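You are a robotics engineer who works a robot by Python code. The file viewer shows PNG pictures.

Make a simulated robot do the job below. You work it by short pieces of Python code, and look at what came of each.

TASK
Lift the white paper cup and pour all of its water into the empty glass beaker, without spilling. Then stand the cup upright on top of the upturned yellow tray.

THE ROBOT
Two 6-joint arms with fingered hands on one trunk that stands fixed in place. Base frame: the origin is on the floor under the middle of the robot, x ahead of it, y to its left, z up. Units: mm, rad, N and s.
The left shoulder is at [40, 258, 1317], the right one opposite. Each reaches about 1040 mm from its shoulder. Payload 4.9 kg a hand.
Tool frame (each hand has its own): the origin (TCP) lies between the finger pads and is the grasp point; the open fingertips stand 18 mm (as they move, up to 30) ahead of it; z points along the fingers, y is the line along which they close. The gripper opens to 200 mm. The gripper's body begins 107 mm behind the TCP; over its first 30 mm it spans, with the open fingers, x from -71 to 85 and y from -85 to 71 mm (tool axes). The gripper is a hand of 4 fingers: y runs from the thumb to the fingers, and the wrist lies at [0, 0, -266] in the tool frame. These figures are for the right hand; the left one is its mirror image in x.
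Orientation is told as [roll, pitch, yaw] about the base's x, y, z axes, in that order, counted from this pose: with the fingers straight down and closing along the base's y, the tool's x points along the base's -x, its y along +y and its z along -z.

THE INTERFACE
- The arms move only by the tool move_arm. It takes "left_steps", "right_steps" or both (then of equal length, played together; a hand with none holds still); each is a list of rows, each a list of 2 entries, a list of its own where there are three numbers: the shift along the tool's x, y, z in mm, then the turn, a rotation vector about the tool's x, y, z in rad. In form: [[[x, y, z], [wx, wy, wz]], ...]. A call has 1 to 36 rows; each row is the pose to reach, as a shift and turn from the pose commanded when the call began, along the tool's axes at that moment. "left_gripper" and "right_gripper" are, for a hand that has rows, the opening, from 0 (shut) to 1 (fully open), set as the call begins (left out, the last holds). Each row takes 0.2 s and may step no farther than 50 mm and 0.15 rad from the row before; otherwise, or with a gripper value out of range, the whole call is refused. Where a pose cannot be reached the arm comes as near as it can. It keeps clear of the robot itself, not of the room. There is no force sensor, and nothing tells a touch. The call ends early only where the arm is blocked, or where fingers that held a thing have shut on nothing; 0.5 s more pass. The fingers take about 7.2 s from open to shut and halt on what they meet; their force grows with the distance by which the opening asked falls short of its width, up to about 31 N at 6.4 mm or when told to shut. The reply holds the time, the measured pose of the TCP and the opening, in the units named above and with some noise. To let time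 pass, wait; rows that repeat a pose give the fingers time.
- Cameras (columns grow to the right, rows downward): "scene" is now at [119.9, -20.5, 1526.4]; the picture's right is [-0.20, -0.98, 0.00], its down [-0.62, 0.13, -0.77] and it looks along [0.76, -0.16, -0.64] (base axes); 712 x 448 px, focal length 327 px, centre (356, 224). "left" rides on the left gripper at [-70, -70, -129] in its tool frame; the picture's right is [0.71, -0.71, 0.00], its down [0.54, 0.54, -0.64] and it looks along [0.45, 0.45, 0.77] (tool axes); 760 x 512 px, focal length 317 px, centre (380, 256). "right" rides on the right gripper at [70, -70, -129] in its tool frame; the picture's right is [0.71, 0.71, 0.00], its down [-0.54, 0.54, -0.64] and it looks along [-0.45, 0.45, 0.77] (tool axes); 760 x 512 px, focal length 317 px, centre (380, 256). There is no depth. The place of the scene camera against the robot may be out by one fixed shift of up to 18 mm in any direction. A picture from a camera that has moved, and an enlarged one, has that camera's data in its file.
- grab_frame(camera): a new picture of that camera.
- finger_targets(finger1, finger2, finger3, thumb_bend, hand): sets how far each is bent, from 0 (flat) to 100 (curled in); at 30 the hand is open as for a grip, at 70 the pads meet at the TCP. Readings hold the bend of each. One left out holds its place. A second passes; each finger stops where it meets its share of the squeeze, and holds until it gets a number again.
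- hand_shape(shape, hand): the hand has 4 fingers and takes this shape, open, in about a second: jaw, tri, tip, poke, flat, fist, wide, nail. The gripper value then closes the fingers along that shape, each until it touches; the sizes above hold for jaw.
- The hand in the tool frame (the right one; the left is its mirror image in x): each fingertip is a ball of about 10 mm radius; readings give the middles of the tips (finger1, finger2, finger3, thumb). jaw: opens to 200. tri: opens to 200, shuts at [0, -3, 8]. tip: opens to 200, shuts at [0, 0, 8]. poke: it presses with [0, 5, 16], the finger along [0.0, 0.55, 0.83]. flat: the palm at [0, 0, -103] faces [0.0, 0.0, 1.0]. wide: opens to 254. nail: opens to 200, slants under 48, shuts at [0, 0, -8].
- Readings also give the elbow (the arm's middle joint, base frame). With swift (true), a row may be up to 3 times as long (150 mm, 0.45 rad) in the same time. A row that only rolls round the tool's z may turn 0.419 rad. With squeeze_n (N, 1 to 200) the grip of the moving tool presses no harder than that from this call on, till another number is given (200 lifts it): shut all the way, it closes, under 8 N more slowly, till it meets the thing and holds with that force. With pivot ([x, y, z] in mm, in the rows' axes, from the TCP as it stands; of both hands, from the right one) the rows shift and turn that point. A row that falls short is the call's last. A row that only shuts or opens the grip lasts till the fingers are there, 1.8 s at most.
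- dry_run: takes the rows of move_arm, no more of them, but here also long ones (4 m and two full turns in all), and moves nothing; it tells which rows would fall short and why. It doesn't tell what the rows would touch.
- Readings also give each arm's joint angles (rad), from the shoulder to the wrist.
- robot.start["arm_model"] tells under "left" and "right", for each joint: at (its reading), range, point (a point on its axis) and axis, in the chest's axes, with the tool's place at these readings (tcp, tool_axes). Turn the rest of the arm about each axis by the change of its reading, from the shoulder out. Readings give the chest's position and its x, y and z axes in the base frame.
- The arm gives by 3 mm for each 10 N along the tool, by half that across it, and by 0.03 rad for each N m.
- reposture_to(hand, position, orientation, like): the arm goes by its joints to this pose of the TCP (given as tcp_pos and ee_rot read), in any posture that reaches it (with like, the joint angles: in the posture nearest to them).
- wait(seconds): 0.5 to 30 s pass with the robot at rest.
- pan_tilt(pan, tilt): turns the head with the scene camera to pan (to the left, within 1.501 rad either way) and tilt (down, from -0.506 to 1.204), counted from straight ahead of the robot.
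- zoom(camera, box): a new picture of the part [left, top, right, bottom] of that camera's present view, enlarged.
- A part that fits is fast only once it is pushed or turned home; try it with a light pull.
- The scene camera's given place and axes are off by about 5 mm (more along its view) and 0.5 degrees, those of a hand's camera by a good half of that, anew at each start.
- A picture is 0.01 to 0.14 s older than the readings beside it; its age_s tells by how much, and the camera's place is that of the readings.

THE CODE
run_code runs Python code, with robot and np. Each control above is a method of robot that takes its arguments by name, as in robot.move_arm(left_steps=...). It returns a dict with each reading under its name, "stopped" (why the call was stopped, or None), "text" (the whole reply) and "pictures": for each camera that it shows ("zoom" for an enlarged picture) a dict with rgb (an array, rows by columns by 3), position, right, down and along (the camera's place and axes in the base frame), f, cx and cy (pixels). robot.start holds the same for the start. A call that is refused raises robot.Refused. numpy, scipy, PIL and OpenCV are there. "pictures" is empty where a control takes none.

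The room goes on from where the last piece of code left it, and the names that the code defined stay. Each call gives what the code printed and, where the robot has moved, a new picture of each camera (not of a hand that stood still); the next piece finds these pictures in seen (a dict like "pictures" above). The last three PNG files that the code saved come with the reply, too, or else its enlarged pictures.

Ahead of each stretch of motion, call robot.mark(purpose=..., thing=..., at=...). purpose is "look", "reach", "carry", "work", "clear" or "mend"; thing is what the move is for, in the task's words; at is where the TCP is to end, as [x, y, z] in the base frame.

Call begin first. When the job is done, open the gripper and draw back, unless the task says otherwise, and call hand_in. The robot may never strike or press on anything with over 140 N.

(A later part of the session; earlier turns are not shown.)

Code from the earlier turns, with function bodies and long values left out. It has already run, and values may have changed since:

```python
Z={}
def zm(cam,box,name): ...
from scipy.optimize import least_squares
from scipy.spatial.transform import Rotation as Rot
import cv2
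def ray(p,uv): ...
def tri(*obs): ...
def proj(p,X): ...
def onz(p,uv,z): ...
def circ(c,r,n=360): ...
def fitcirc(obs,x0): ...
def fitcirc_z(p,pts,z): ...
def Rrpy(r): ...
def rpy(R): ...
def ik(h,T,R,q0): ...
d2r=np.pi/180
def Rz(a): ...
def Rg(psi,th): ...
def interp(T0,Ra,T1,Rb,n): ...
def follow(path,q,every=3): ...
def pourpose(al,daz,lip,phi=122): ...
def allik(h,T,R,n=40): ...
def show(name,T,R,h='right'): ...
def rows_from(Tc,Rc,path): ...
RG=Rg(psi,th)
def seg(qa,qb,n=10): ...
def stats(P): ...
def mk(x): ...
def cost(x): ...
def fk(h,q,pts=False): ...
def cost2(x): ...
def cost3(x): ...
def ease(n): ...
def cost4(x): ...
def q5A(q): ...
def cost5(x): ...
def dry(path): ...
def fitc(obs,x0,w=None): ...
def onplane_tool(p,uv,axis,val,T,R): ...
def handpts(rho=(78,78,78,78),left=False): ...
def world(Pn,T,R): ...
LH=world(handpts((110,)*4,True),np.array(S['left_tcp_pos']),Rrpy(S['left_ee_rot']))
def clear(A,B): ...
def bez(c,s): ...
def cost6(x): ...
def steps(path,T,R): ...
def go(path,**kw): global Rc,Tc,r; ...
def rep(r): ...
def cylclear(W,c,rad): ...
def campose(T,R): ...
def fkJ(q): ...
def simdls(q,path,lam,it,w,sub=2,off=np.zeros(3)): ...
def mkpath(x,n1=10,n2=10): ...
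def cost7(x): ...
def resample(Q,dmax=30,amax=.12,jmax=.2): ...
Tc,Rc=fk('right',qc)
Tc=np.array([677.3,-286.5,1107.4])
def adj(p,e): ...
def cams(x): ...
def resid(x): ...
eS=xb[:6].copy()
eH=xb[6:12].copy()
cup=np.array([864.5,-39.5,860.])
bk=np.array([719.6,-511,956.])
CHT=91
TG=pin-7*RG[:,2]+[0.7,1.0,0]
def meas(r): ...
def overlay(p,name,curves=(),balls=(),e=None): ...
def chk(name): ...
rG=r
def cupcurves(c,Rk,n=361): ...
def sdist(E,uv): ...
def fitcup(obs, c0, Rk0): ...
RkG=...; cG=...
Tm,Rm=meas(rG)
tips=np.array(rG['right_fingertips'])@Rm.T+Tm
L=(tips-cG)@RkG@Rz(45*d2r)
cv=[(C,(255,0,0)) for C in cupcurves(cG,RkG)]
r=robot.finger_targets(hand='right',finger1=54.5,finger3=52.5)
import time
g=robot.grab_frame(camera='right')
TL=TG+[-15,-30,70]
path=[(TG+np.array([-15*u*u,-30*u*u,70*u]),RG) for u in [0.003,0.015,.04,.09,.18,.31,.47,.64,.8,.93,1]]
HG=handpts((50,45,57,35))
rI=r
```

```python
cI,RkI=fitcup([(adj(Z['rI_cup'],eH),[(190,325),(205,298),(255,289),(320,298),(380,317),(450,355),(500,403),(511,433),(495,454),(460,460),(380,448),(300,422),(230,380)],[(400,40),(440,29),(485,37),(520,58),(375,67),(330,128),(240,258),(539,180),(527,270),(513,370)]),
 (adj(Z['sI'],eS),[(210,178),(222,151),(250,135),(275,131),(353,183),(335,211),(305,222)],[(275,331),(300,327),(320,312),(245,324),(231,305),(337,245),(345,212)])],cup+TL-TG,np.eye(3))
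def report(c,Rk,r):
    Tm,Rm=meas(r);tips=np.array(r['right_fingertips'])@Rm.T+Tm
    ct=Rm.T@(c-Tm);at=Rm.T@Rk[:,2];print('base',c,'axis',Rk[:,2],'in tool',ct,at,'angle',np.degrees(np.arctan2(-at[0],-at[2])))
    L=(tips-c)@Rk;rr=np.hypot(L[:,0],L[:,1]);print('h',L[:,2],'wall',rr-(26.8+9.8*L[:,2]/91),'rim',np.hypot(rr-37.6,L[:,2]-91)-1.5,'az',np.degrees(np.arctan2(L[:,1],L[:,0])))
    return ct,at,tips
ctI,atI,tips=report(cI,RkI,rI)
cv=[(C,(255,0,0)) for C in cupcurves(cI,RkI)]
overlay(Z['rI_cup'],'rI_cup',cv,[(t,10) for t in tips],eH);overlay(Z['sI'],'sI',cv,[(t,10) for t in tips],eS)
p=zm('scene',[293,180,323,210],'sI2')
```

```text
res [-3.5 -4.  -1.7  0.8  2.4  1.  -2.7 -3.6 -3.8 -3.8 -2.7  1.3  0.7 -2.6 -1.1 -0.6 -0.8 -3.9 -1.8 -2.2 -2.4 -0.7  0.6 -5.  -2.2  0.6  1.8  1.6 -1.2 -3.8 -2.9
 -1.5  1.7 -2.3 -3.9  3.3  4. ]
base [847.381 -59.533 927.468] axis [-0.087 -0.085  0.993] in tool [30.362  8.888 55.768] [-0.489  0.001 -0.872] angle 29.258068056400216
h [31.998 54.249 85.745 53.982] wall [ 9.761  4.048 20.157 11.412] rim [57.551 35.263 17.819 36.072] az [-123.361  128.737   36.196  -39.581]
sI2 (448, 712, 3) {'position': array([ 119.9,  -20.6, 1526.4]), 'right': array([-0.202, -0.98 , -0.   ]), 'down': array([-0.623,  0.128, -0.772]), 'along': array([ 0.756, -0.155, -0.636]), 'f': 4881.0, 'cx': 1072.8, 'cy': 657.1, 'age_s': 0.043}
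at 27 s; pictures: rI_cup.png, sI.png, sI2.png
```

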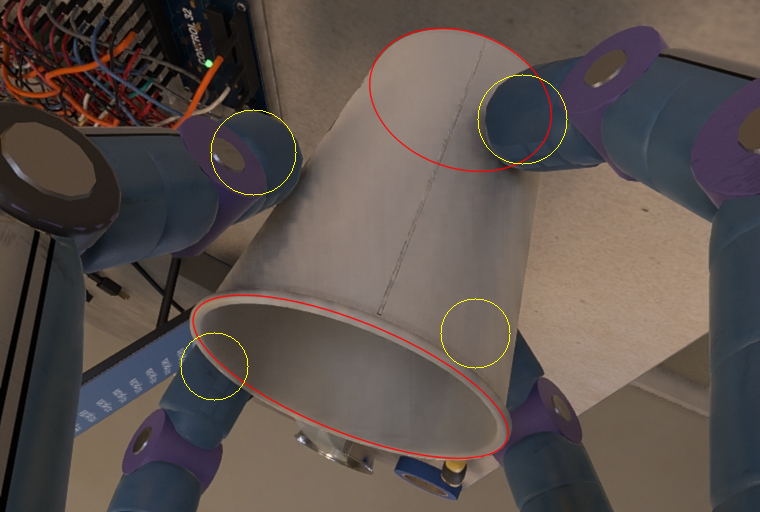

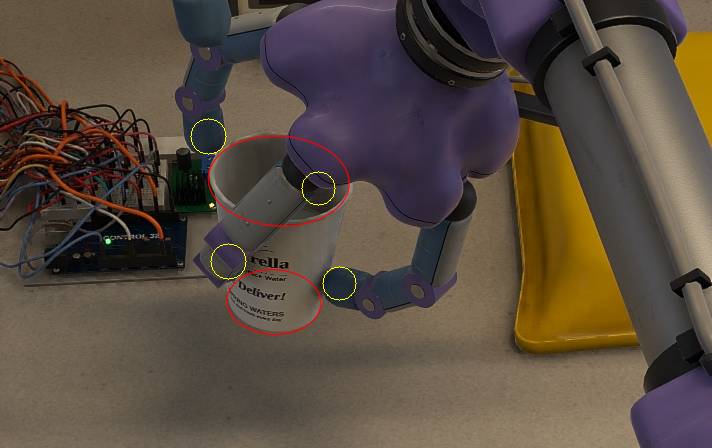

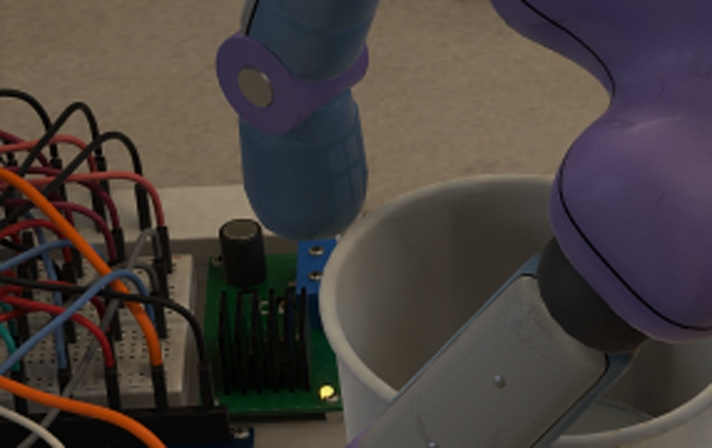

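```python
def cup_in_tool(threl,yoff=7):
    a=np.array([-np.sin(threl*d2r),0,-np.cos(threl*d2r)]);n=np.array([np.cos(threl*d2r),0,-np.sin(threl*d2r)])
    return np.array([0.3,yoff,9.5])-54*a+3*n,a
def lipframe(ct,at,phi):
    n=np.array([1.,0,0])-at[0]*at;n/=np.linalg.norm(n);l=np.cross(n,at);l*=np.sign(l[1])
    d=np.cos(phi*d2r)*n+np.sin(phi*d2r)*l
    return ct+at*(CHT+.5)+d*38.5,np.array([d,np.cross(at,d),at]).T
def pp(al,daz,lip,LF):
    R=Rz(daz*d2r)@Rot.from_rotvec([0,al*d2r,0]).as_matrix()@LF[1].T
    return lip-R@LF[0],R
def dv(daz): return np.array([np.cos(daz*d2r),np.sin(daz*d2r),0])
qI=np.array(rI['right_joint angles'])
print(cup_in_tool(29.3,8.9),ctI)
for threl in (10,20,28):
  H=handpts((40/np.cos(threl*d2r)+2,46,42/np.cos(threl*d2r),35))
  for phi in (125,135,145,-140):
    LF=lipframe(*cup_in_tool(threl),phi)
    print(threl,phi,[round(cylclear(world(H,*pp(al,110,bk+[0,0,30]-12*dv(110),LF)),bk,37)) for al in (45,55,65,75,85,95,105)])
for phi,dzs in ((138,(85,100,115,130)),(-140,(200,220,240))):
  LF=lipframe(*cup_in_tool(20),phi)
  for daz in dzs:
    print(phi,daz);q=qI+[0,0,0,0,0,0,0 if phi>0 else 2]
    for al in (40,50,65,85,105):
        q,e=ik('right',*pp(al,daz,bk+[0,0,30]-12*dv(daz),LF),q);print('  ',al,q.round(2),round(e,3),fk('right',q,True)[2][5].round())
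```

```text
(array([29.343,  8.9  , 55.124]), array([-0.489,  0.   , -0.872])) [30.362  8.888 55.768]
10 125 [-1, 4, 4, 5, 4, 1, -2]
10 135 [4, 10, 12, 13, 14, 12, 10]
10 145 [5, 9, 11, 10, 8, 4, -1]
10 -140 [-3, 2, 5, 4, 2, -4, -9]
20 125 [-1, 5, 7, 8, 10, 9, 8]
20 135 [5, 11, 16, 17, 19, 19, 13]
20 145 [8, 12, 15, 17, 14, 11, 4]
20 -140 [3, 6, 9, 11, 9, 4, -3]
28 125 [-1, 5, 9, 11, 13, 14, 15]
28 135 [5, 11, 16, 21, 22, 22, 17]
28 145 [12, 15, 18, 20, 20, 16, 10]
28 -140 [8, 10, 12, 14, 14, 10, 4]
138 85
   40 [ 0.75  0.39  0.    1.24  0.63 -2.13 -1.93] 0.0 [ 668. -461. 1227.]
   50 [ 0.73  0.31  0.    1.27  0.38 -2.09 -1.98] 0.0 [ 672. -420. 1213.]
   65 [ 0.69  0.21  0.    1.27 -0.03 -1.98 -2.08] 0.0 [ 677. -365. 1180.]
   85 [ 0.65  0.09  0.    1.2  -0.55 -1.79 -2.12] 0.0 [ 682. -308. 1116.]
   105 [ 0.63  0.03  0.    1.03 -1.01 -1.69 -2.01] 0.0 [ 684. -277. 1036.]
138 100
   40 [ 0.72  0.43  0.    1.27  0.69 -2.01 -2.22] 0.0 [ 657. -476. 1227.]
   50 [ 0.67  0.37  0.    1.35  0.46 -1.95 -2.27] 0.0 [ 650. -436. 1213.]
   65 [ 0.59  0.27  0.    1.42  0.06 -1.8  -2.35] 0.0 [ 640. -381. 1180.]
   85 [ 0.5   0.14  0.    1.42 -0.49 -1.55 -2.4 ] 0.0 [ 630. -325. 1116.]
   105 [ 0.44  0.07  0.    1.32 -1.03 -1.37 -2.26] 0.0 [ 625. -294. 1036.]
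138 115
   40 [ 0.71  0.47  0.    1.27  0.78 -1.9  -2.51] 0.0 [ 650. -493. 1227.]
   50 [ 0.63  0.43  0.    1.39  0.58 -1.82 -2.54] 0.0 [ 633. -456. 1213.]
   65 [ 0.51  0.35  0.    1.52  0.22 -1.65 -2.6 ] 0.0 [ 609. -406. 1180.]
   85 [ 0.38  0.24  0.    1.58 -0.32 -1.34 -2.63] 0.0 [ 585. -354. 1116.]
   105 [ 0.29  0.16  0.    1.51 -0.94 -1.07 -2.45] 0.0 [ 572. -326. 1036.]
138 130
   40 [ 0.72  0.5   0.    1.24  0.89 -1.83 -2.8 ] 0.0 [ 648. -512. 1227.]
   50 [ 0.6   0.49  0.    1.4   0.73 -1.71 -2.81] 0.0 [ 622. -481. 1213.]
   65 [ 0.45  0.46  0.    1.57  0.43 -1.49 -2.85] 0.0 [ 586. -438. 1180.]
   85 [ 0.29  0.38  0.    1.68 -0.07 -1.15 -2.85] 0.0 [ 549. -395. 1116.]
   105 [ 0.18  0.3   0.    1.64 -0.76 -0.81 -2.61] 0.0 [ 529. -370. 1036.]
-140 200
   40 [ 0.69  0.43  0.    1.31  0.94 -1.87  1.08] 0.0 [ 650. -468. 1222.]
   50 [ 0.57  0.51  0.    1.43  1.   -1.66  1.05] 0.0 [ 612. -482. 1208.]
   65 [ 0.38  0.64  0.    1.57  1.04 -1.26  1.  ] 0.0 [ 562. -501. 1173.]
   85 [ 0.16  0.75  0.    1.63  1.05 -0.64  0.85] 0.0 [ 510. -519. 1108.]
   105 [ 0.04  0.72  0.    1.56  2.   -0.16 -0.3 ] 0.0 [ 483. -529. 1029.]
-140 220
   40 [ 0.68  0.49  0.    1.31  1.17 -1.89  0.76] 0.0 [ 640. -495. 1222.]
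   50 [ 0.58  0.58  0.    1.38  1.29 -1.68  0.7 ] 0.0 [ 609. -521. 1208.]
   65 [ 0.42  0.71  0.    1.44  1.47 -1.31  0.55] 0.0 [ 568. -555. 1173.]
   85 [ 0.24  0.81  0.    1.43  1.85 -0.86  0.15] 0.0 [ 526. -590. 1108.]
   105 [ 0.16  0.77  0.    1.32  2.53 -0.75 -0.49] 0.0 [ 504. -609. 1029.]
-140 240
   40 [ 0.69  0.53  0.    1.26  1.39 -1.97  0.45] 0.0 [ 639. -523. 1222.]
   50 [ 0.63  0.61  0.    1.26  1.55 -1.81  0.38] 0.0 [ 619. -558. 1208.]
   65 [ 0.55  0.7   0.    1.23  1.81 -1.59  0.22] 0.0 [ 592. -604. 1173.]
   85 [ 0.46  0.75  0.    1.12  2.2  -1.41 -0.06] 0.0 [ 565. -652. 1108.]
   105 [ 0.46  0.71  0.    0.92  2.63 -1.46 -0.31] 0.0 [ 550. -677. 1029.]
at 27 s; pictures: none, as the robot has not moved
```

```python
def mj(n):
    s=np.linspace(0,1,n+1)[1:];return 10*s**3-15*s**4+6*s**5
def slerp(Ra,Rb,u): return Rot.from_rotvec(Rot.from_matrix(Rb@Ra.T).as_rotvec()*u).as_matrix()@Ra
TW=np.array([720,-572,1055.]);RW=Rg(30,27)
cpts=[Tc,Tc+[-50,-130,60],TW+[25,150,8],TW]
path=[(bez(cpts,u),slerp(Rc,RW,u)) for u in mj(21)]
q=follow(path,qI,3);print(steps(path,Tc,Rc),min(clear(world(HG,T,R),LH) for T,R in path))
cb=np.c_[circ([0,0,0],27,24)@lipframe(ctI,atI,0)[1].T+ctI,np.zeros(24)]
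print('beaker clear',min(cylclear(world(np.r_[HG,cb],T,R),bk,40) for T,R in path))
d=dry(path)
if 'every row' in d['text'] and steps(path,Tc,Rc)[0]<50:
    robot.mark(purpose='carry',thing='white paper cup',at=TW.tolist())
    go(path);rJ=r
    p=zm('right',[280,120,500,360],'rJ_cup');p=zm('scene',[440,150,580,275],'sJ')
```

```text
2 [844. -81. 995.] [ 0.89 -0.11  0.    1.02  0.85 -1.71 -1.72] 0.0 elb [ 348. -216. 1108.] wr [ 733. -190. 1210.]
5 [ 826. -133. 1014.] [ 0.84 -0.04  0.    1.16  0.95 -1.86 -1.63] 0.0 elb [ 341. -244. 1094.] wr [ 715. -236. 1232.]
8 [ 793. -244. 1039.] [ 0.8   0.15  0.    1.32  1.19 -2.06 -1.49] 0.0 elb [ 327. -316. 1083.] wr [ 683. -336. 1262.]
11 [ 757. -386. 1054.] [ 0.77  0.43  0.    1.35  1.45 -2.13 -1.44] 0.0 elb [ 300. -414. 1097.] wr [ 649. -465. 1284.]
14 [ 732. -503. 1057.] [ 0.78  0.63  0.    1.25  1.56 -2.1  -1.52] 0.0 elb [ 275. -477. 1125.] wr [ 626. -570. 1291.]
17 [ 722. -561. 1056.] [ 0.8   0.7   0.    1.15  1.57 -2.08 -1.6 ] 0.0 elb [ 268. -498. 1143.] wr [ 617. -623. 1292.]
20 [ 720. -572. 1055.] [ 0.81  0.71  0.    1.13  1.57 -2.07 -1.61] 0.0 elb [ 268. -502. 1146.] wr [ 616. -632. 1292.]
(np.float64(49.92835023786539), np.float64(0.0271978401586227)) 60.476661095054425
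beaker clear 34.47913287886237
every row is in reach
time: 31.1
right_tcp_pos: [719.5, -571.5, 1055.2]
right_ee_rot: [-0.002, -0.475, 0.526]
right_opening: 46.4
right_shape: fingers
right_bend: [54.0, 55.0, 50.0, 61.0]
right_fingertips: [[51.1, 0.0, 7.9], [0.4, 45.4, 10.4], [-60.0, 0.4, 8.1], [0.3, -34.9, 10.7]]
right_joint angles: [0.808, 0.712, 0.0, 1.127, 1.571, -2.066, -1.616]
right_elbow: [268.7, -502.3, 1145.1]
right joints allow a turn about the tool's z of: [4.538, -1.396] stopped: None
cmd [ 720. -572. 1055.] [ 0.    -0.471  0.524]
rJ_cup (512, 760, 3) {'position': array([ 652.1, -694.2, 1137.5]), 'right': array([-0.899,  0.296, -0.324]), 'down': array([-0.11 ,  0.562,  0.82 ]), 'along': array([ 0.425,  0.772, -0.473]), 'f': 677.0, 'cx': 358.7, 'cy': 290.1, 'age_s': 0.017}
sJ (448, 712, 3) {'position': array([ 120. ,  -20.7, 1526.4]), 'right': array([-0.202, -0.98 , -0.   ]), 'down': array([-0.623,  0.128, -0.772]), 'along': array([ 0.756, -0.155, -0.636]), 'f': 1171.4, 'cx': -195.9, 'cy': 265.2, 'age_s': 0.028}
at 31 s; pictures: scene, right, rJ_cup.png, sJ.png
```

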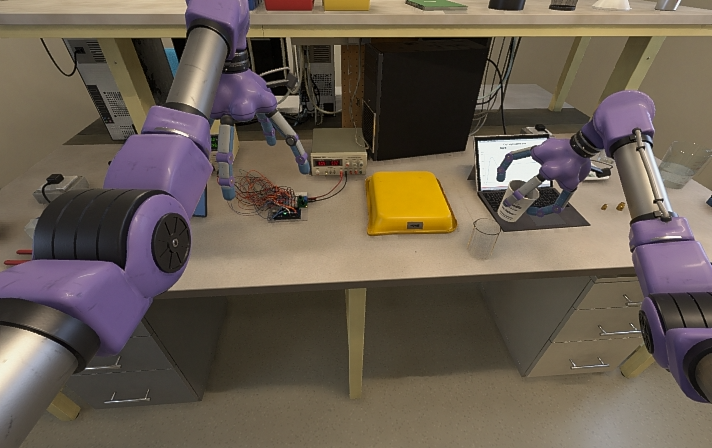

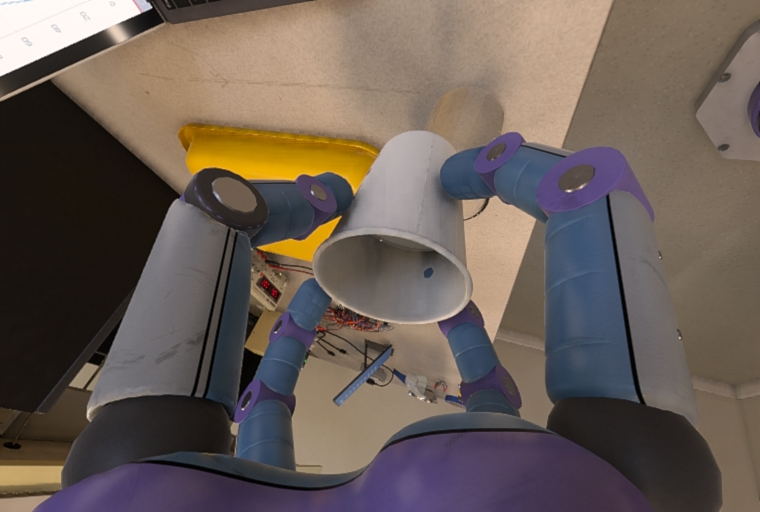

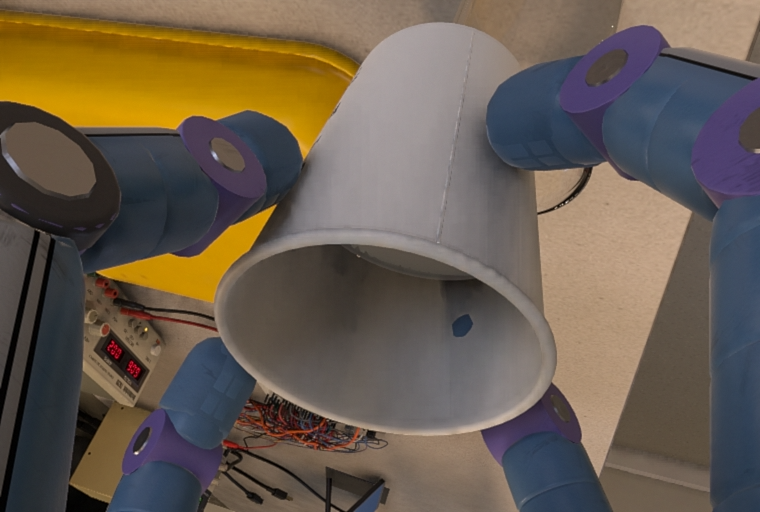

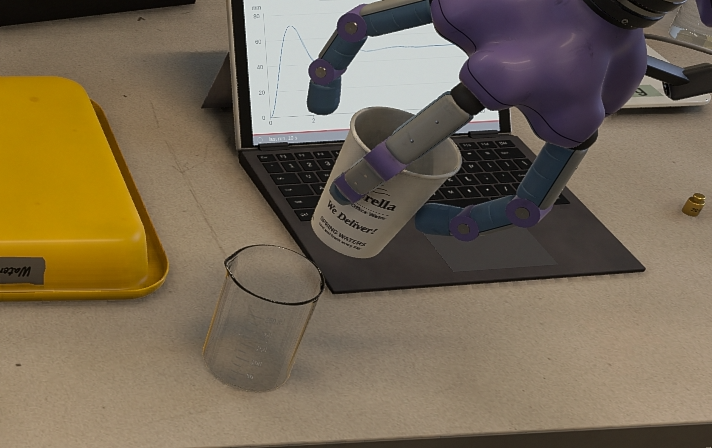

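```python
Tm,Rm=meas(rJ);ct,at=cup_in_tool(14)
def frame_from_axis(a):
    w=np.cross([0,0,1],a);return Rot.from_rotvec(w/np.linalg.norm(w)*np.arccos(a[2])).as_matrix()
cJ,RkJ=fitcup([(adj(Z['rJ_cup'],eH),[(214,300),(228,265),(270,240),(345,229),(438,243),(500,273),(545,322),(557,358),(540,400),(490,428),(420,435),(330,420),(260,383),(225,340)],[(390,36),(430,22),(473,28),(505,48),(362,65),(320,135),(270,215),(536,190),(541,280)]),
 (adj(Z['sJ'],eS),[(350,124),(360,110),(378,106),(400,110),(462,160),(452,176),(435,180)],[(365,258),(335,251),(312,226),(382,250),(420,210),(335,165)])],Tm+Rm@ct,frame_from_axis(Rm@at))
ctJ,atJ,tips=report(cJ,RkJ,rJ)
cv=[(C,(255,0,0)) for C in cupcurves(cJ,RkJ)];bcv=[(circ(bk,34.5),(0,255,0)),(circ([bk[0],bk[1],862],33),(0,255,0))]
overlay(Z['rJ_cup'],'rJ_cup',cv+bcv,[(t,10) for t in tips],eH);overlay(Z['sJ'],'sJ',cv+bcv,[(t,10) for t in tips],eS)
p=zm('right',[400,70,560,230],'rJ_bk');overlay(p,'rJ_bk',bcv,[],eH)
```

```text
res [-1.7 -0.9 -2.5 -1.9  1.6  1.9 -2.  -2.7 -4.2 -3.1 -1.8  2.   2.1 -1.7 -2.1 -0.2 -0.1 -0.9 -1.7 -1.8 -0.3 -0.8 -1.5 -3.7 -1.5 -0.3 -0.8  3.3  2.   0.2 -0.2
 -1.6 -3.   2.3  3.9 -2.7]
base [ 724.719 -562.314  983.359] axis [-0.137 -0.084  0.987] in tool [24.74   5.46  68.051] [-0.309 -0.006 -0.951] angle 17.988161077713684
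h [49.102 62.11  83.219 62.335] wall [11.864  7.175 26.49   6.857] rim [40.877 27.552 24.351 27.299] az [-143.163  112.53    25.881  -52.035]
rJ_bk (512, 760, 3) {'position': array([ 652.1, -694.2, 1137.5]), 'right': array([-0.899,  0.296, -0.324]), 'down': array([-0.11 ,  0.562,  0.82 ]), 'along': array([ 0.425,  0.772, -0.473]), 'f': 1015.5, 'cx': 60.0, 'cy': 595.2, 'age_s': 0.017}
at 31 s; pictures: rJ_cup.png, sJ.png, rJ_bk.png
```

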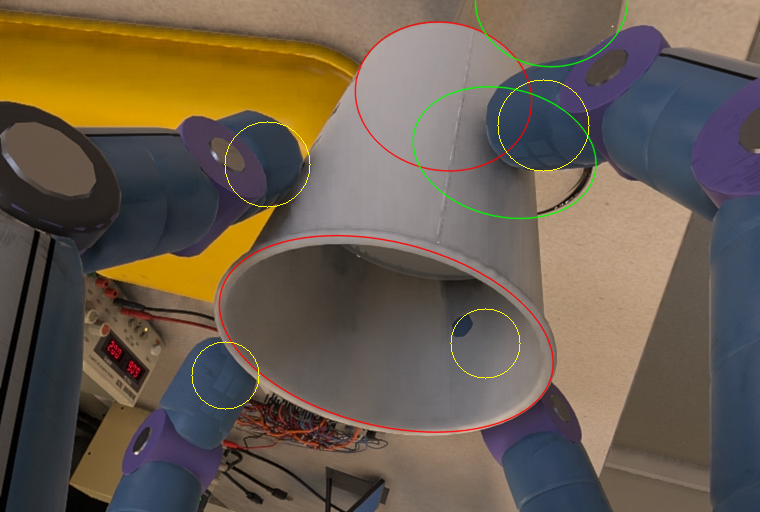

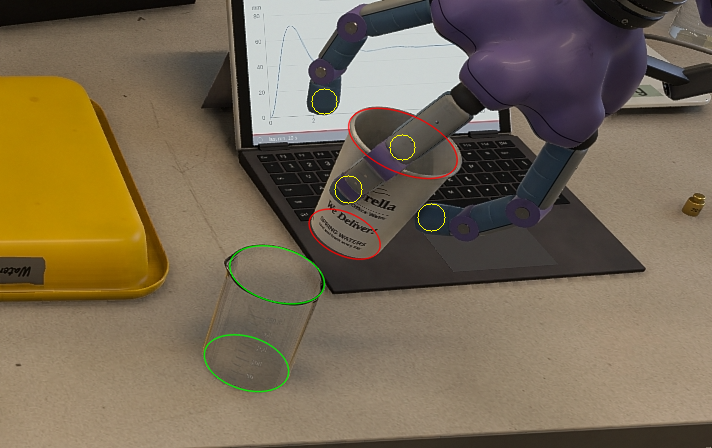

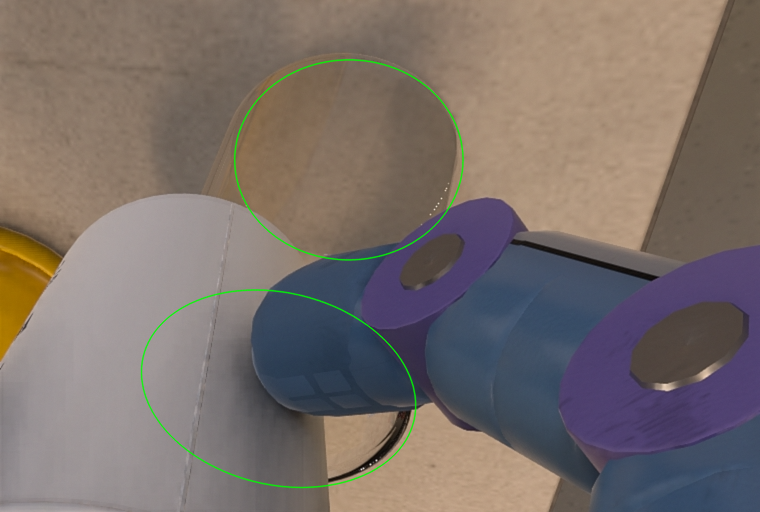

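```python
robot.mark(purpose='mend',thing='white paper cup',at=TW.tolist())
r=robot.finger_targets(hand='right',finger3=56);rep(r)
p=zm('right',[280,120,500,360],'rK_cup');p=zm('scene',[470,160,570,235],'sK')
overlay(Z['rK_cup'],'rK_cup',cv,[],eH);overlay(Z['sK'],'sK',cv,[],eS)
```

```text
time: 32.0
right_tcp_pos: [719.5, -571.2, 1055.2]
right_ee_rot: [-0.003, -0.475, 0.526]
right_opening: 44.4
right_shape: fingers
right_bend: [54.0, 55.0, 53.0, 60.0]
right_fingertips: [[51.1, 0.0, 7.9], [-0.3, 47.3, 11.4], [-52.5, 0.4, 8.4], [-0.3, -31.7, 7.3]]
right_joint angles: [0.808, 0.712, 0.0, 1.129, 1.569, -2.066, -1.616]
right_elbow: [266.8, -504.9, 1146.4] stopped: None
rK_cup (512, 760, 3) {'position': array([ 651.9, -693.8, 1137.7]), 'right': array([-0.898,  0.296, -0.324]), 'down': array([-0.11 ,  0.563,  0.819]), 'along': array([ 0.425,  0.771, -0.473]), 'f': 677.0, 'cx': 358.7, 'cy': 290.1, 'age_s': 0.014}
sK (448, 712, 3) {'position': array([ 120. ,  -20.6, 1526.4]), 'right': array([-0.202, -0.98 ,  0.   ]), 'down': array([-0.623,  0.128, -0.772]), 'along': array([ 0.756, -0.155, -0.636]), 'f': 1952.4, 'cx': -623.6, 'cy': 382.3, 'age_s': 0.025}
at 32 s; pictures: scene, rK_cup.png, sK.png
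```

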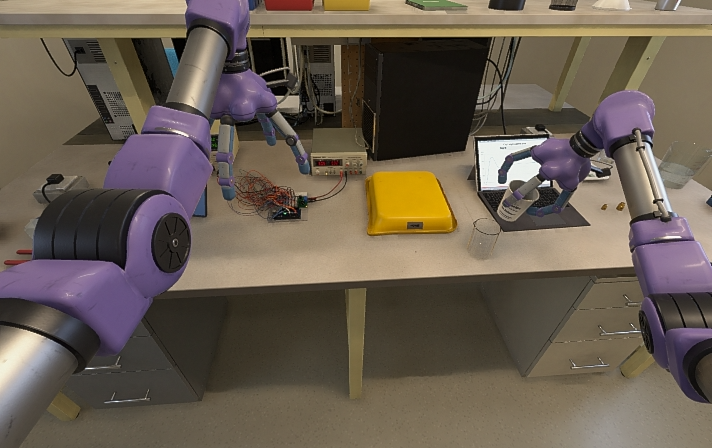

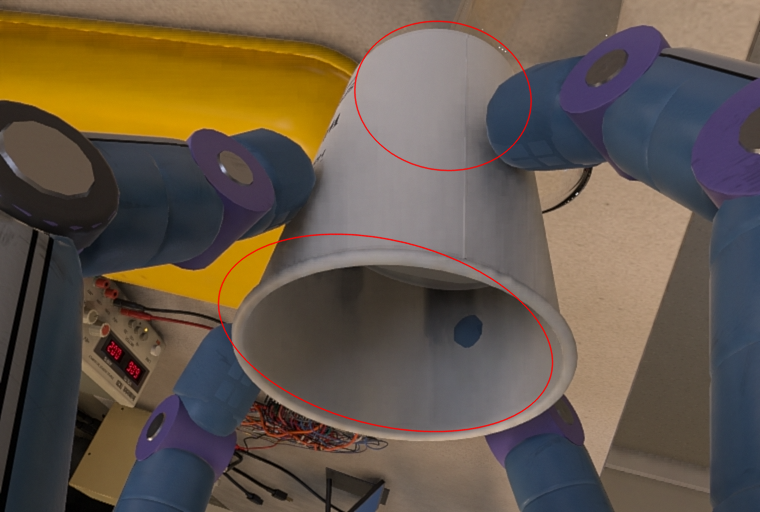

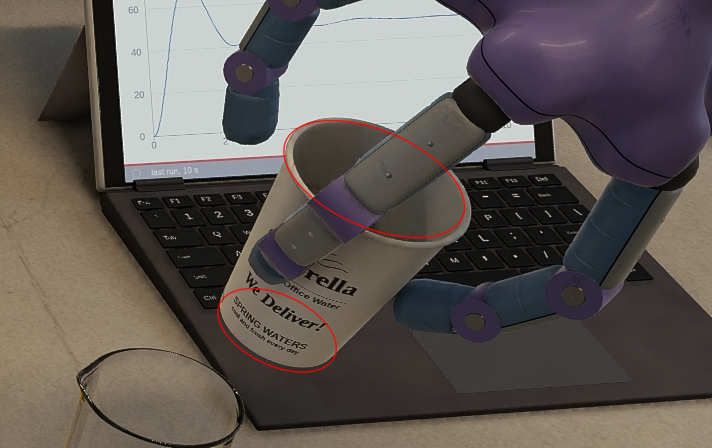

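```python
r=robot.finger_targets(hand='right',finger3=61,finger1=56);rep(r)
p=zm('right',[280,120,500,360],'rK_cup');p=zm('scene',[470,160,570,235],'sK')
overlay(Z['rK_cup'],'rK_cup',cv,[],eH);overlay(Z['sK'],'sK',cv,[],eS)
```

```text
time: 32.9
right_tcp_pos: [719.5, -571.2, 1055.2]
right_ee_rot: [-0.003, -0.475, 0.526]
right_opening: 43.9
right_shape: fingers
right_bend: [54.0, 55.0, 54.0, 61.0]
right_fingertips: [[48.8, 0.1, 8.8], [-1.1, 47.0, 11.4], [-47.9, 0.1, 9.8], [0.6, -32.6, 8.4]]
right_joint angles: [0.808, 0.712, 0.0, 1.129, 1.569, -2.066, -1.616]
right_elbow: [266.8, -504.9, 1146.4] stopped: None
rK_cup (512, 760, 3) {'position': array([ 652. , -693.8, 1137.7]), 'right': array([-0.898,  0.296, -0.324]), 'down': array([-0.11 ,  0.563,  0.819]), 'along': array([ 0.425,  0.771, -0.473]), 'f': 677.0, 'cx': 358.7, 'cy': 290.1, 'age_s': 0.044}
sK (448, 712, 3) {'position': array([ 120. ,  -20.6, 1526.4]), 'right': array([-0.202, -0.98 ,  0.   ]), 'down': array([-0.623,  0.128, -0.772]), 'along': array([ 0.756, -0.155, -0.636]), 'f': 1952.4, 'cx': -623.6, 'cy': 382.3, 'age_s': 0.022}
at 33 s; pictures: scene, rK_cup.png, sK.png
```

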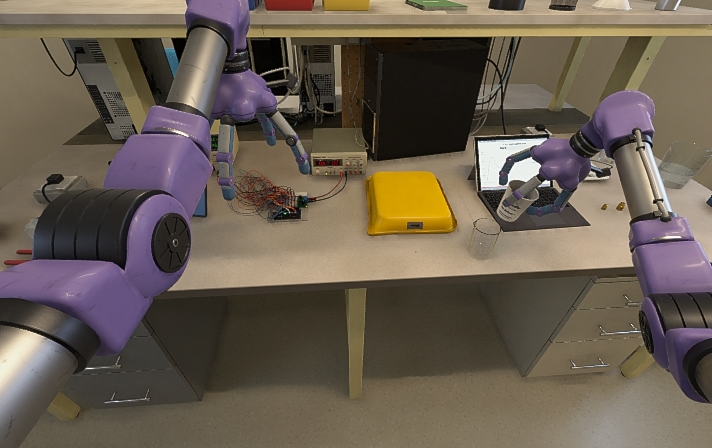

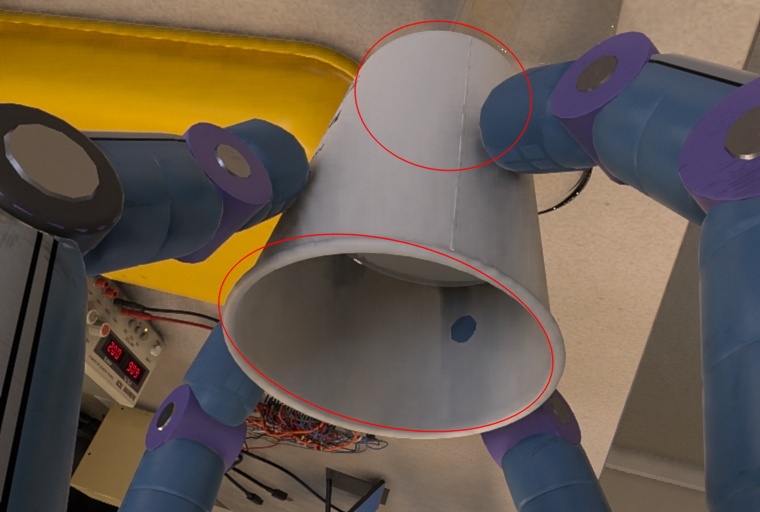

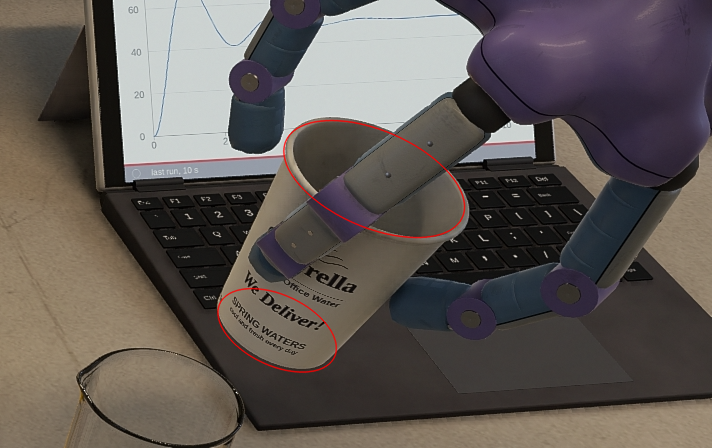

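```python
r=robot.wait(seconds=1.5);rep(r);rK=r
p=zm('right',[280,120,500,360],'rK_cup');p=zm('scene',[470,160,570,235],'sK')
```

```text
time: 34.4
right_tcp_pos: [719.5, -571.2, 1055.2]
right_ee_rot: [-0.003, -0.475, 0.526]
right_opening: 43.9
right_shape: fingers
right_bend: [54.0, 55.0, 55.0, 62.0]
right_fingertips: [[48.8, 0.1, 8.8], [-1.1, 47.0, 11.4], [-47.9, 0.1, 9.8], [0.6, -32.6, 8.4]]
right_joint angles: [0.808, 0.712, 0.0, 1.129, 1.569, -2.066, -1.616]
right_elbow: [266.8, -504.9, 1146.4] stopped: None
rK_cup (512, 760, 3) {'position': array([ 652. , -693.8, 1137.7]), 'right': array([-0.898,  0.296, -0.324]), 'down': array([-0.11 ,  0.563,  0.819]), 'along': array([ 0.425,  0.771, -0.473]), 'f': 677.0, 'cx': 358.7, 'cy': 290.1, 'age_s': 0.039}
sK (448, 712, 3) {'position': array([ 120. ,  -20.6, 1526.4]), 'right': array([-0.202, -0.98 ,  0.   ]), 'down': array([-0.623,  0.128, -0.772]), 'along': array([ 0.756, -0.155, -0.636]), 'f': 1952.4, 'cx': -623.6, 'cy': 382.3, 'age_s': 0.017}
at 34 s; pictures: scene, rK_cup.png, sK.png
```

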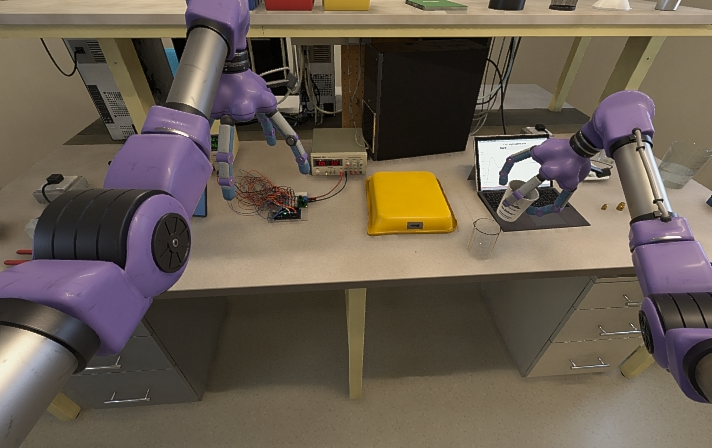

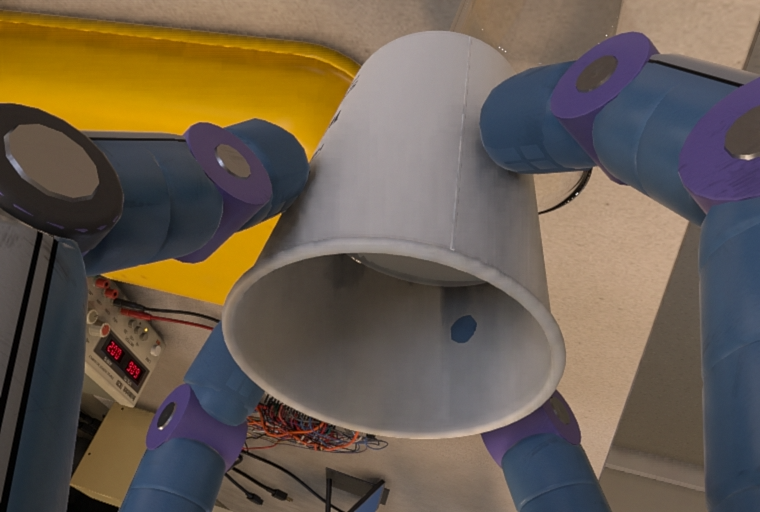

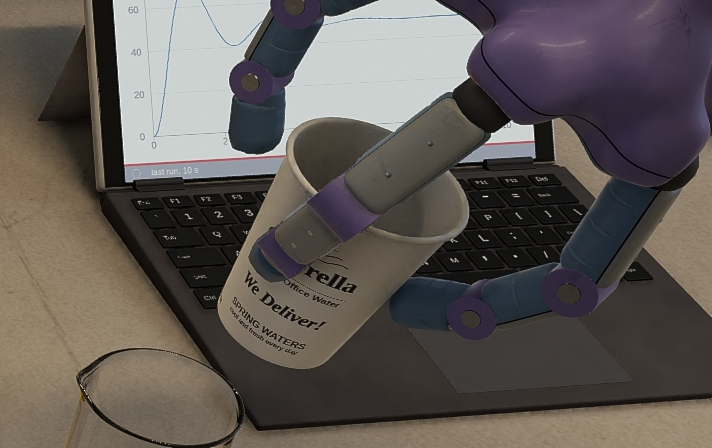

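```python
r=robot.finger_targets(hand='right',finger3=61);rep(r);rK=r
p=zm('right',[280,120,500,360],'rK_cup');p=zm('scene',[470,160,570,235],'sK')
```

```text
time: 35.4
right_tcp_pos: [719.5, -571.2, 1055.2]
right_ee_rot: [-0.003, -0.475, 0.526]
right_opening: 42.6
right_shape: fingers
right_bend: [55.0, 55.0, 57.0, 61.0]
right_fingertips: [[48.1, -0.5, 9.0], [-1.1, 47.0, 11.4], [-41.1, 0.0, 10.1], [0.4, -32.5, 8.1]]
right_joint angles: [0.808, 0.712, 0.0, 1.129, 1.569, -2.066, -1.616]
right_elbow: [266.8, -504.9, 1146.4] stopped: None
rK_cup (512, 760, 3) {'position': array([ 652. , -693.8, 1137.7]), 'right': array([-0.898,  0.296, -0.324]), 'down': array([-0.11 ,  0.563,  0.819]), 'along': array([ 0.425,  0.771, -0.473]), 'f': 677.0, 'cx': 358.7, 'cy': 290.1, 'age_s': 0.036}
sK (448, 712, 3) {'position': array([ 120. ,  -20.6, 1526.4]), 'right': array([-0.202, -0.98 ,  0.   ]), 'down': array([-0.623,  0.128, -0.772]), 'along': array([ 0.756, -0.155, -0.636]), 'f': 1952.4, 'cx': -623.6, 'cy': 382.3, 'age_s': 0.014}
at 35 s; pictures: scene, rK_cup.png, sK.png
```

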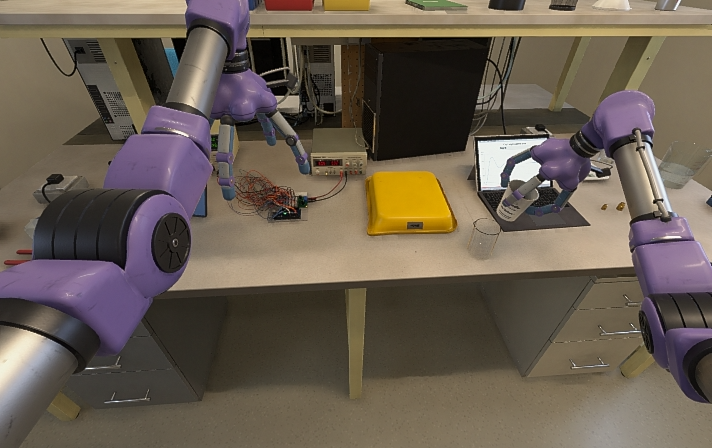

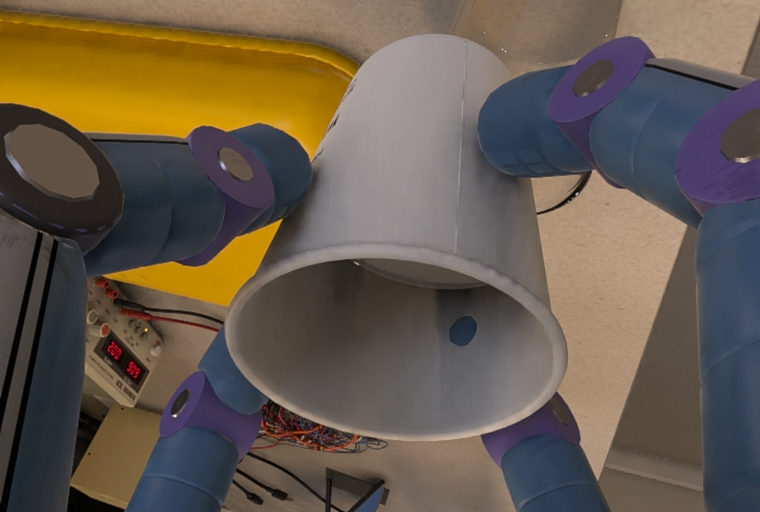

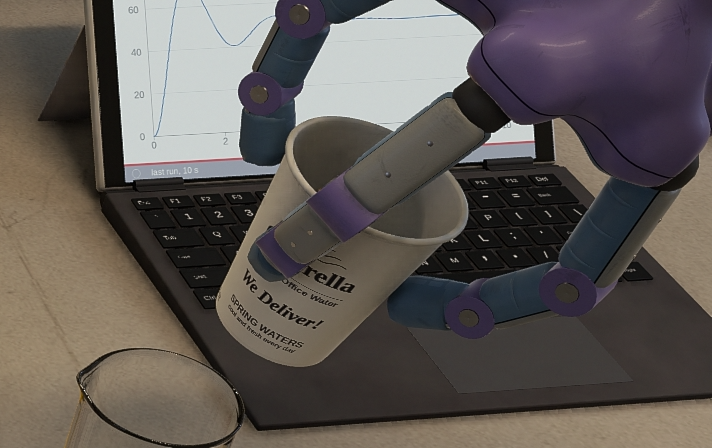

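```python
Tm,Rm=meas(rK)
cK,RkK=fitcup([(adj(Z['rK_cup'],eH),[(224,325),(238,290),(280,259),(355,243),(455,256),(510,281),(555,325),(568,365),(550,403),(500,431),(425,440),(340,428),(270,398),(235,362)],[(395,44),(435,34),(467,39),(500,60),(362,68),(322,145),(275,230),(533,190),(545,280)]),
 (adj(Z['sK'],eS),[(285,146),(300,124),(330,115),(370,121),(468,207),(457,235),(420,246),(385,240),(300,183),(455,178)],[(290,366),(250,354),(216,302),(325,352),(400,277),(250,220),(225,332)])],cJ,RkJ)
ctK,atK,tips=report(cK,RkK,rK)
cv=[(C,(255,0,0)) for C in cupcurves(cK,RkK)]
overlay(Z['rK_cup'],'rK_cup',cv,[(t,10) for t in tips],eH);overlay(Z['sK'],'sK',cv,[(t,10) for t in tips],eS)
```

```text
res [-3.  -5.3 -4.  -1.6  0.5  0.2 -2.7 -3.5 -5.8 -6.  -5.8 -3.2  0.  -1.1 -4.1 -1.1  0.  -0.7 -3.1 -3.4 -0.2 -1.9 -2.7 -5.4 -3.2 -0.8 -0.9  2.7  3.4  0.5 -2.6
 -8.2 -0.1 -1.5 -1.  -3.6 -2.5 -1.7 -0.  -2.1]
base [ 726.991 -560.014  985.373] axis [-0.188 -0.079  0.979] in tool [21.179  6.116 67.61 ] [-0.267  0.023 -0.963] angle 15.512985087583289
h [49.108 61.054 71.911 61.986] wall [10.245  6.623 10.759  6.8  ] rim [40.659 28.542 19.085 27.637] az [-139.393  110.791   20.149  -54.102]
at 35 s; pictures: rK_cup.png, sK.png
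```

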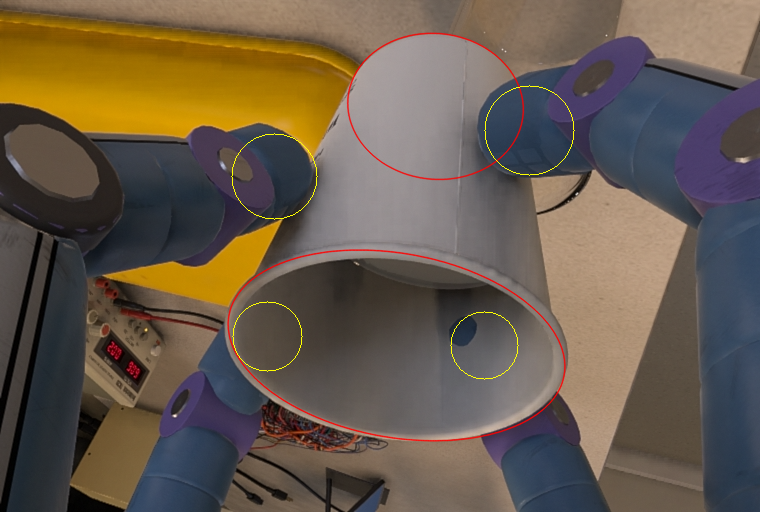

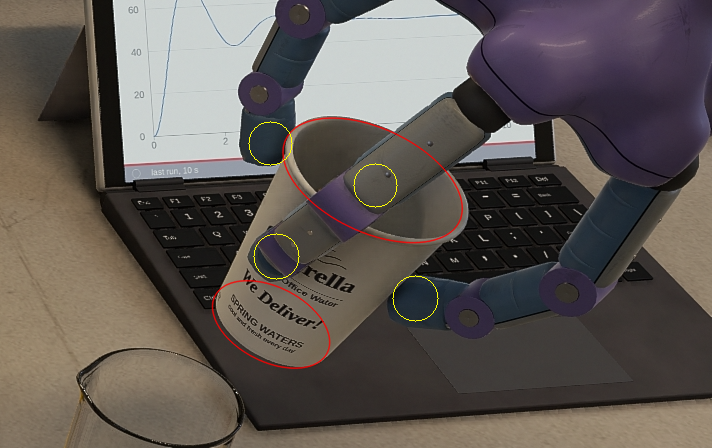

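```python
r=robot.finger_targets(hand='right',finger3=61,finger1=58.5);rep(r);rL=r
p=zm('right',[280,120,500,360],'rL_cup');p=zm('scene',[470,160,570,235],'sL')
overlay(Z['rL_cup'],'rL_cup',cv,[],eH)
```

```text
time: 36.3
right_tcp_pos: [719.5, -571.2, 1055.2]
right_ee_rot: [-0.003, -0.475, 0.526]
right_opening: 43.5
right_shape: fingers
right_bend: [54.0, 55.0, 59.0, 60.0]
right_fingertips: [[47.8, -0.9, 10.1], [0.6, 46.0, 10.6], [-36.1, 0.2, 8.9], [-0.2, -33.7, 8.2]]
right_joint angles: [0.808, 0.712, 0.0, 1.129, 1.569, -2.066, -1.616]
right_elbow: [266.8, -504.9, 1146.4] stopped: None
rL_cup (512, 760, 3) {'position': array([ 652. , -693.8, 1137.7]), 'right': array([-0.898,  0.296, -0.324]), 'down': array([-0.11 ,  0.563,  0.819]), 'along': array([ 0.425,  0.771, -0.473]), 'f': 677.0, 'cx': 358.7, 'cy': 290.1, 'age_s': 0.033}
sL (448, 712, 3) {'position': array([ 120. ,  -20.6, 1526.4]), 'right': array([-0.202, -0.98 ,  0.   ]), 'down': array([-0.623,  0.128, -0.772]), 'along': array([ 0.756, -0.155, -0.636]), 'f': 1952.4, 'cx': -623.6, 'cy': 382.3, 'age_s': 0.044}
at 36 s; pictures: scene, sL.png, rL_cup.png
```

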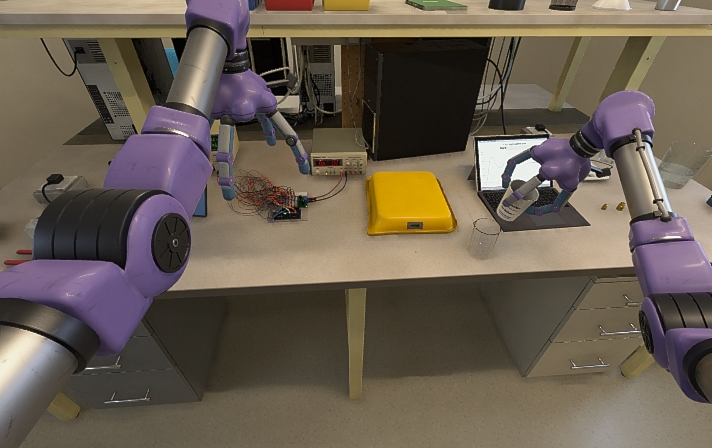

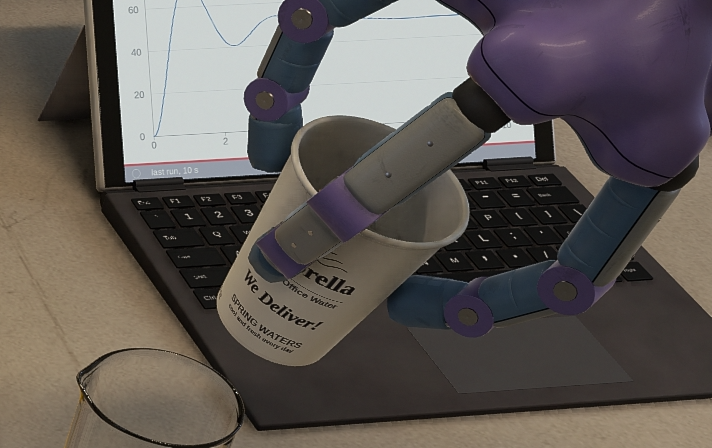

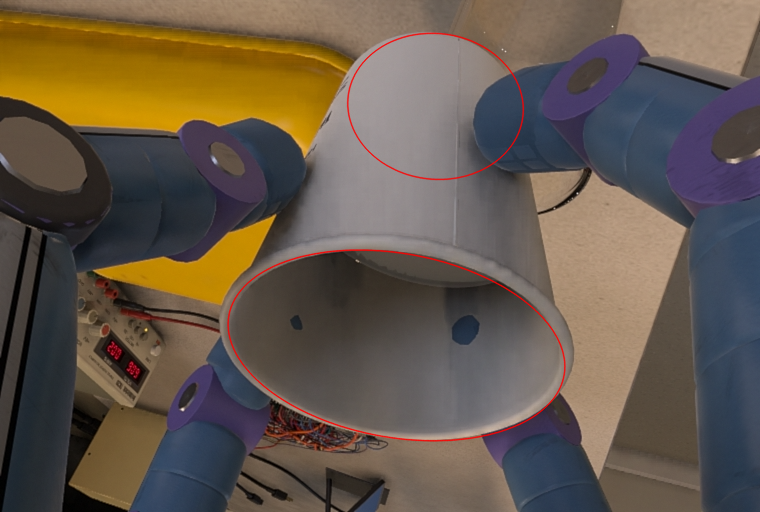

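```python
Tm,Rm=meas(rL)
cL,RkL=fitcup([(adj(Z['rL_cup'],eH),[(219,322),(232,285),(280,250),(370,234),(457,246),(510,270),(555,308),(574,355),(555,398),(500,430),(425,440),(340,430),(270,401),(233,364)],[(390,41),(430,32),(460,36),(500,60),(355,66),(315,148),(270,232),(533,190),(549,285)]),
 (adj(Z['sL'],eS),[(292,146),(307,123),(335,115),(370,119),(470,210),(458,238),(420,249),(385,242),(305,183),(455,178)],[(290,366),(250,354),(217,302),(325,352),(400,277),(254,220),(225,332)])],cK,RkK)
ctL,atL,tips=report(cL,RkL,rL)
# water volume and onset
c0=adj(Z['rD_cup'],eH)
for z in (902,905,908,911): a=onz(c0,(370,316),z);print(z,np.hypot(*(a-cup)[:2]).round(1),round(26.3+9.8*(z-860)/91,1))
g=np.mgrid[-38:38:1.,-38:38:1.,4:92:1.].reshape(3,-1).T+.5;g=g[np.hypot(g[:,0],g[:,1])<26.3+9.8*g[:,2]/91]
print('V',(g[:,2]<48).sum()/1e3,[(al,round((((g-[36.1,0,92])@[-np.sin(al*d2r),0,np.cos(al*d2r)])<0).sum()/1e3)) for al in range(35,90,5)])
def handpts2(ft):
    ft=np.array(ft);H=handpts((ft[0,0],ft[1,1],-ft[2,0],-ft[3,1]));return H
H=handpts2(rL['right_fingertips'])
for phi in (130,135,140,145):
    LF=lipframe(ctL,atL,phi);print(phi,[round(cylclear(world(H,*pp(al,92,bk+[0,0,27]-12*dv(92),LF)),bk,37)) for al in (35,45,55,65,75,85,95,105)])
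```

```text
res [ 0.  -1.7 -2.8 -2.2 -0.2 -0.8 -0.7 -0.6 -3.7 -4.8 -4.9 -1.6  1.7  0.7 -2.8 -1.3 -0.2  0.8 -0.7 -2.7 -0.4 -0.8 -1.4 -6.2 -3.5 -1.6 -0.8  0.4  1.8  1.3 -0.9
 -7.2 -3.   0.2  1.3 -3.8 -1.4 -4.  -1.3  0.3]
base [ 728.109 -560.795  985.784] axis [-0.209 -0.093  0.973] in tool [20.48   4.878 67.511] [-0.243  0.021 -0.97 ] angle 14.047187043136976
h [48.93  60.894 70.477 61.724] wall [8.939 6.854 6.739 6.851] rim [40.708 28.719 19.324 27.9  ] az [-140.414  112.194   21.378  -51.903]
902 38.9 30.8
905 34.6 31.1
908 30.4 31.5
911 26.1 31.8
V 117.372 [(35, 182), (40, 166), (45, 147), (50, 128), (55, 105), (60, 80), (65, 56), (70, 36), (75, 18), (80, 6), (85, 0)]
130 [-5, -1, 4, 7, 7, 7, 5, 2]
135 [-3, 1, 6, 11, 11, 11, 10, 8]
140 [0, 4, 9, 14, 16, 15, 10, 5]
145 [3, 7, 11, 15, 14, 11, 6, 0]
at 36 s; pictures: none, as the robot has not moved
```

```python
bk=np.array([720.5,-511.5,956.]);DAZ=95;PHI=140
LF=lipframe(ctL,atL,PHI)
def cuppts(ct,at):
    F=lipframe(ct,at,0)[1]
    return np.vstack([np.c_[circ([0,0,h],27+12*h/91,24)@F.T+ct,np.zeros(24)] for h in (0,20,40,60,80,91)])
def audit(path,ct,at,q):
    HC=np.r_[H,cuppts(ct,at)];o=[]
    for T,R in path:
        q,e=ik('right',T,R,q);W=world(HC,T,R);o.append((round(float(np.degrees(np.arccos((R@at)[2])))),round(float(cylclear(W,bk,37))),round(float((W[:,2]-W[:,3]).min())),round(float(e),3)))
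    print(o,q,steps(path,Tc,Rc));return np.array(o)
T1,R1=pp(38,DAZ,bk+[0,0,40]-13*dv(DAZ),LF)
path=[(Tc+(T1-Tc)*np.array([u,u*u,u*u]),slerp(Rc,R1,u)) for u in mj(17)]
o=audit(path,ctL,atL,np.array(r['right_joint angles']));print(T1)
d=dry(path)
if 'every row' in d['text'] and o[:,1].min()>8 and o[:,0].max()<41:
    robot.mark(purpose='work',thing='pour the water into the glass beaker',at=T1.round().tolist())
    go(path);rM=r
    p=zm('right',[280,120,500,360],'rM_cup');p=zm('scene',[450,180,560,265],'sM')
```

```text
[(13, 26, 980, 0.0), (13, 26, 980, 0.0), (12, 26, 980, 0.0), (10, 26, 980, 0.0), (9, 24, 979, 0.0), (9, 22, 977, 0.0), (11, 19, 974, 0.0), (15, 17, 969, 0.0), (19, 18, 963, 0.0), (23, 22, 956, 0.0), (27, 20, 950, 0.0), (31, 21, 943, 0.0), (34, 16, 938, 0.0), (36, 14, 934, 0.0), (37, 13, 932, 0.0), (38, 13, 931, 0.0), (38, 13, 931, 0.0)] [ 0.816  0.36   0.     1.169  0.6   -2.141 -2.113] (np.float64(7.265981489552794), np.float64(0.10093501973059846))
[ 732.609 -568.121 1003.889]
every row is in reach
time: 40.0
right_tcp_pos: [732.7, -569.0, 1002.7]
right_ee_rot: [-0.404, 0.271, 0.955]
right_opening: 42.4
right_shape: fingers
right_bend: [55.0, 55.0, 59.0, 60.0]
right_fingertips: [[47.6, 0.3, 10.1], [0.6, 46.0, 10.6], [-36.1, 0.2, 8.9], [-0.2, -33.0, 8.0]]
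right_joint angles: [0.813, 0.361, 0.0, 1.171, 0.597, -2.136, -2.115]
right_elbow: [315.3, -391.6, 1102.9]
right joints allow a turn about the tool's z of: [5.061, -0.873] stopped: None
cmd [ 732.6 -568.1 1003.9] [-0.401  0.27   0.955]
rM_cup (512, 760, 3) {'position': array([ 727.6, -600.4, 1161.5]), 'right': array([-0.968, -0.24 , -0.08 ]), 'down': array([-0.252,  0.943,  0.219]), 'along': array([ 0.023,  0.232, -0.972]), 'f': 677.0, 'cx': 358.7, 'cy': 290.1, 'age_s': 0.023}
sM (448, 712, 3) {'position': array([ 120. ,  -20.6, 1526.4]), 'right': array([-0.202, -0.98 ,  0.   ]), 'down': array([-0.623,  0.128, -0.772]), 'along': array([ 0.756, -0.155, -0.636]), 'f': 1722.7, 'cx': -429.3, 'cy': 231.9, 'age_s': 0.02}
at 41 s; pictures: scene, right, rM_cup.png, sM.png
```

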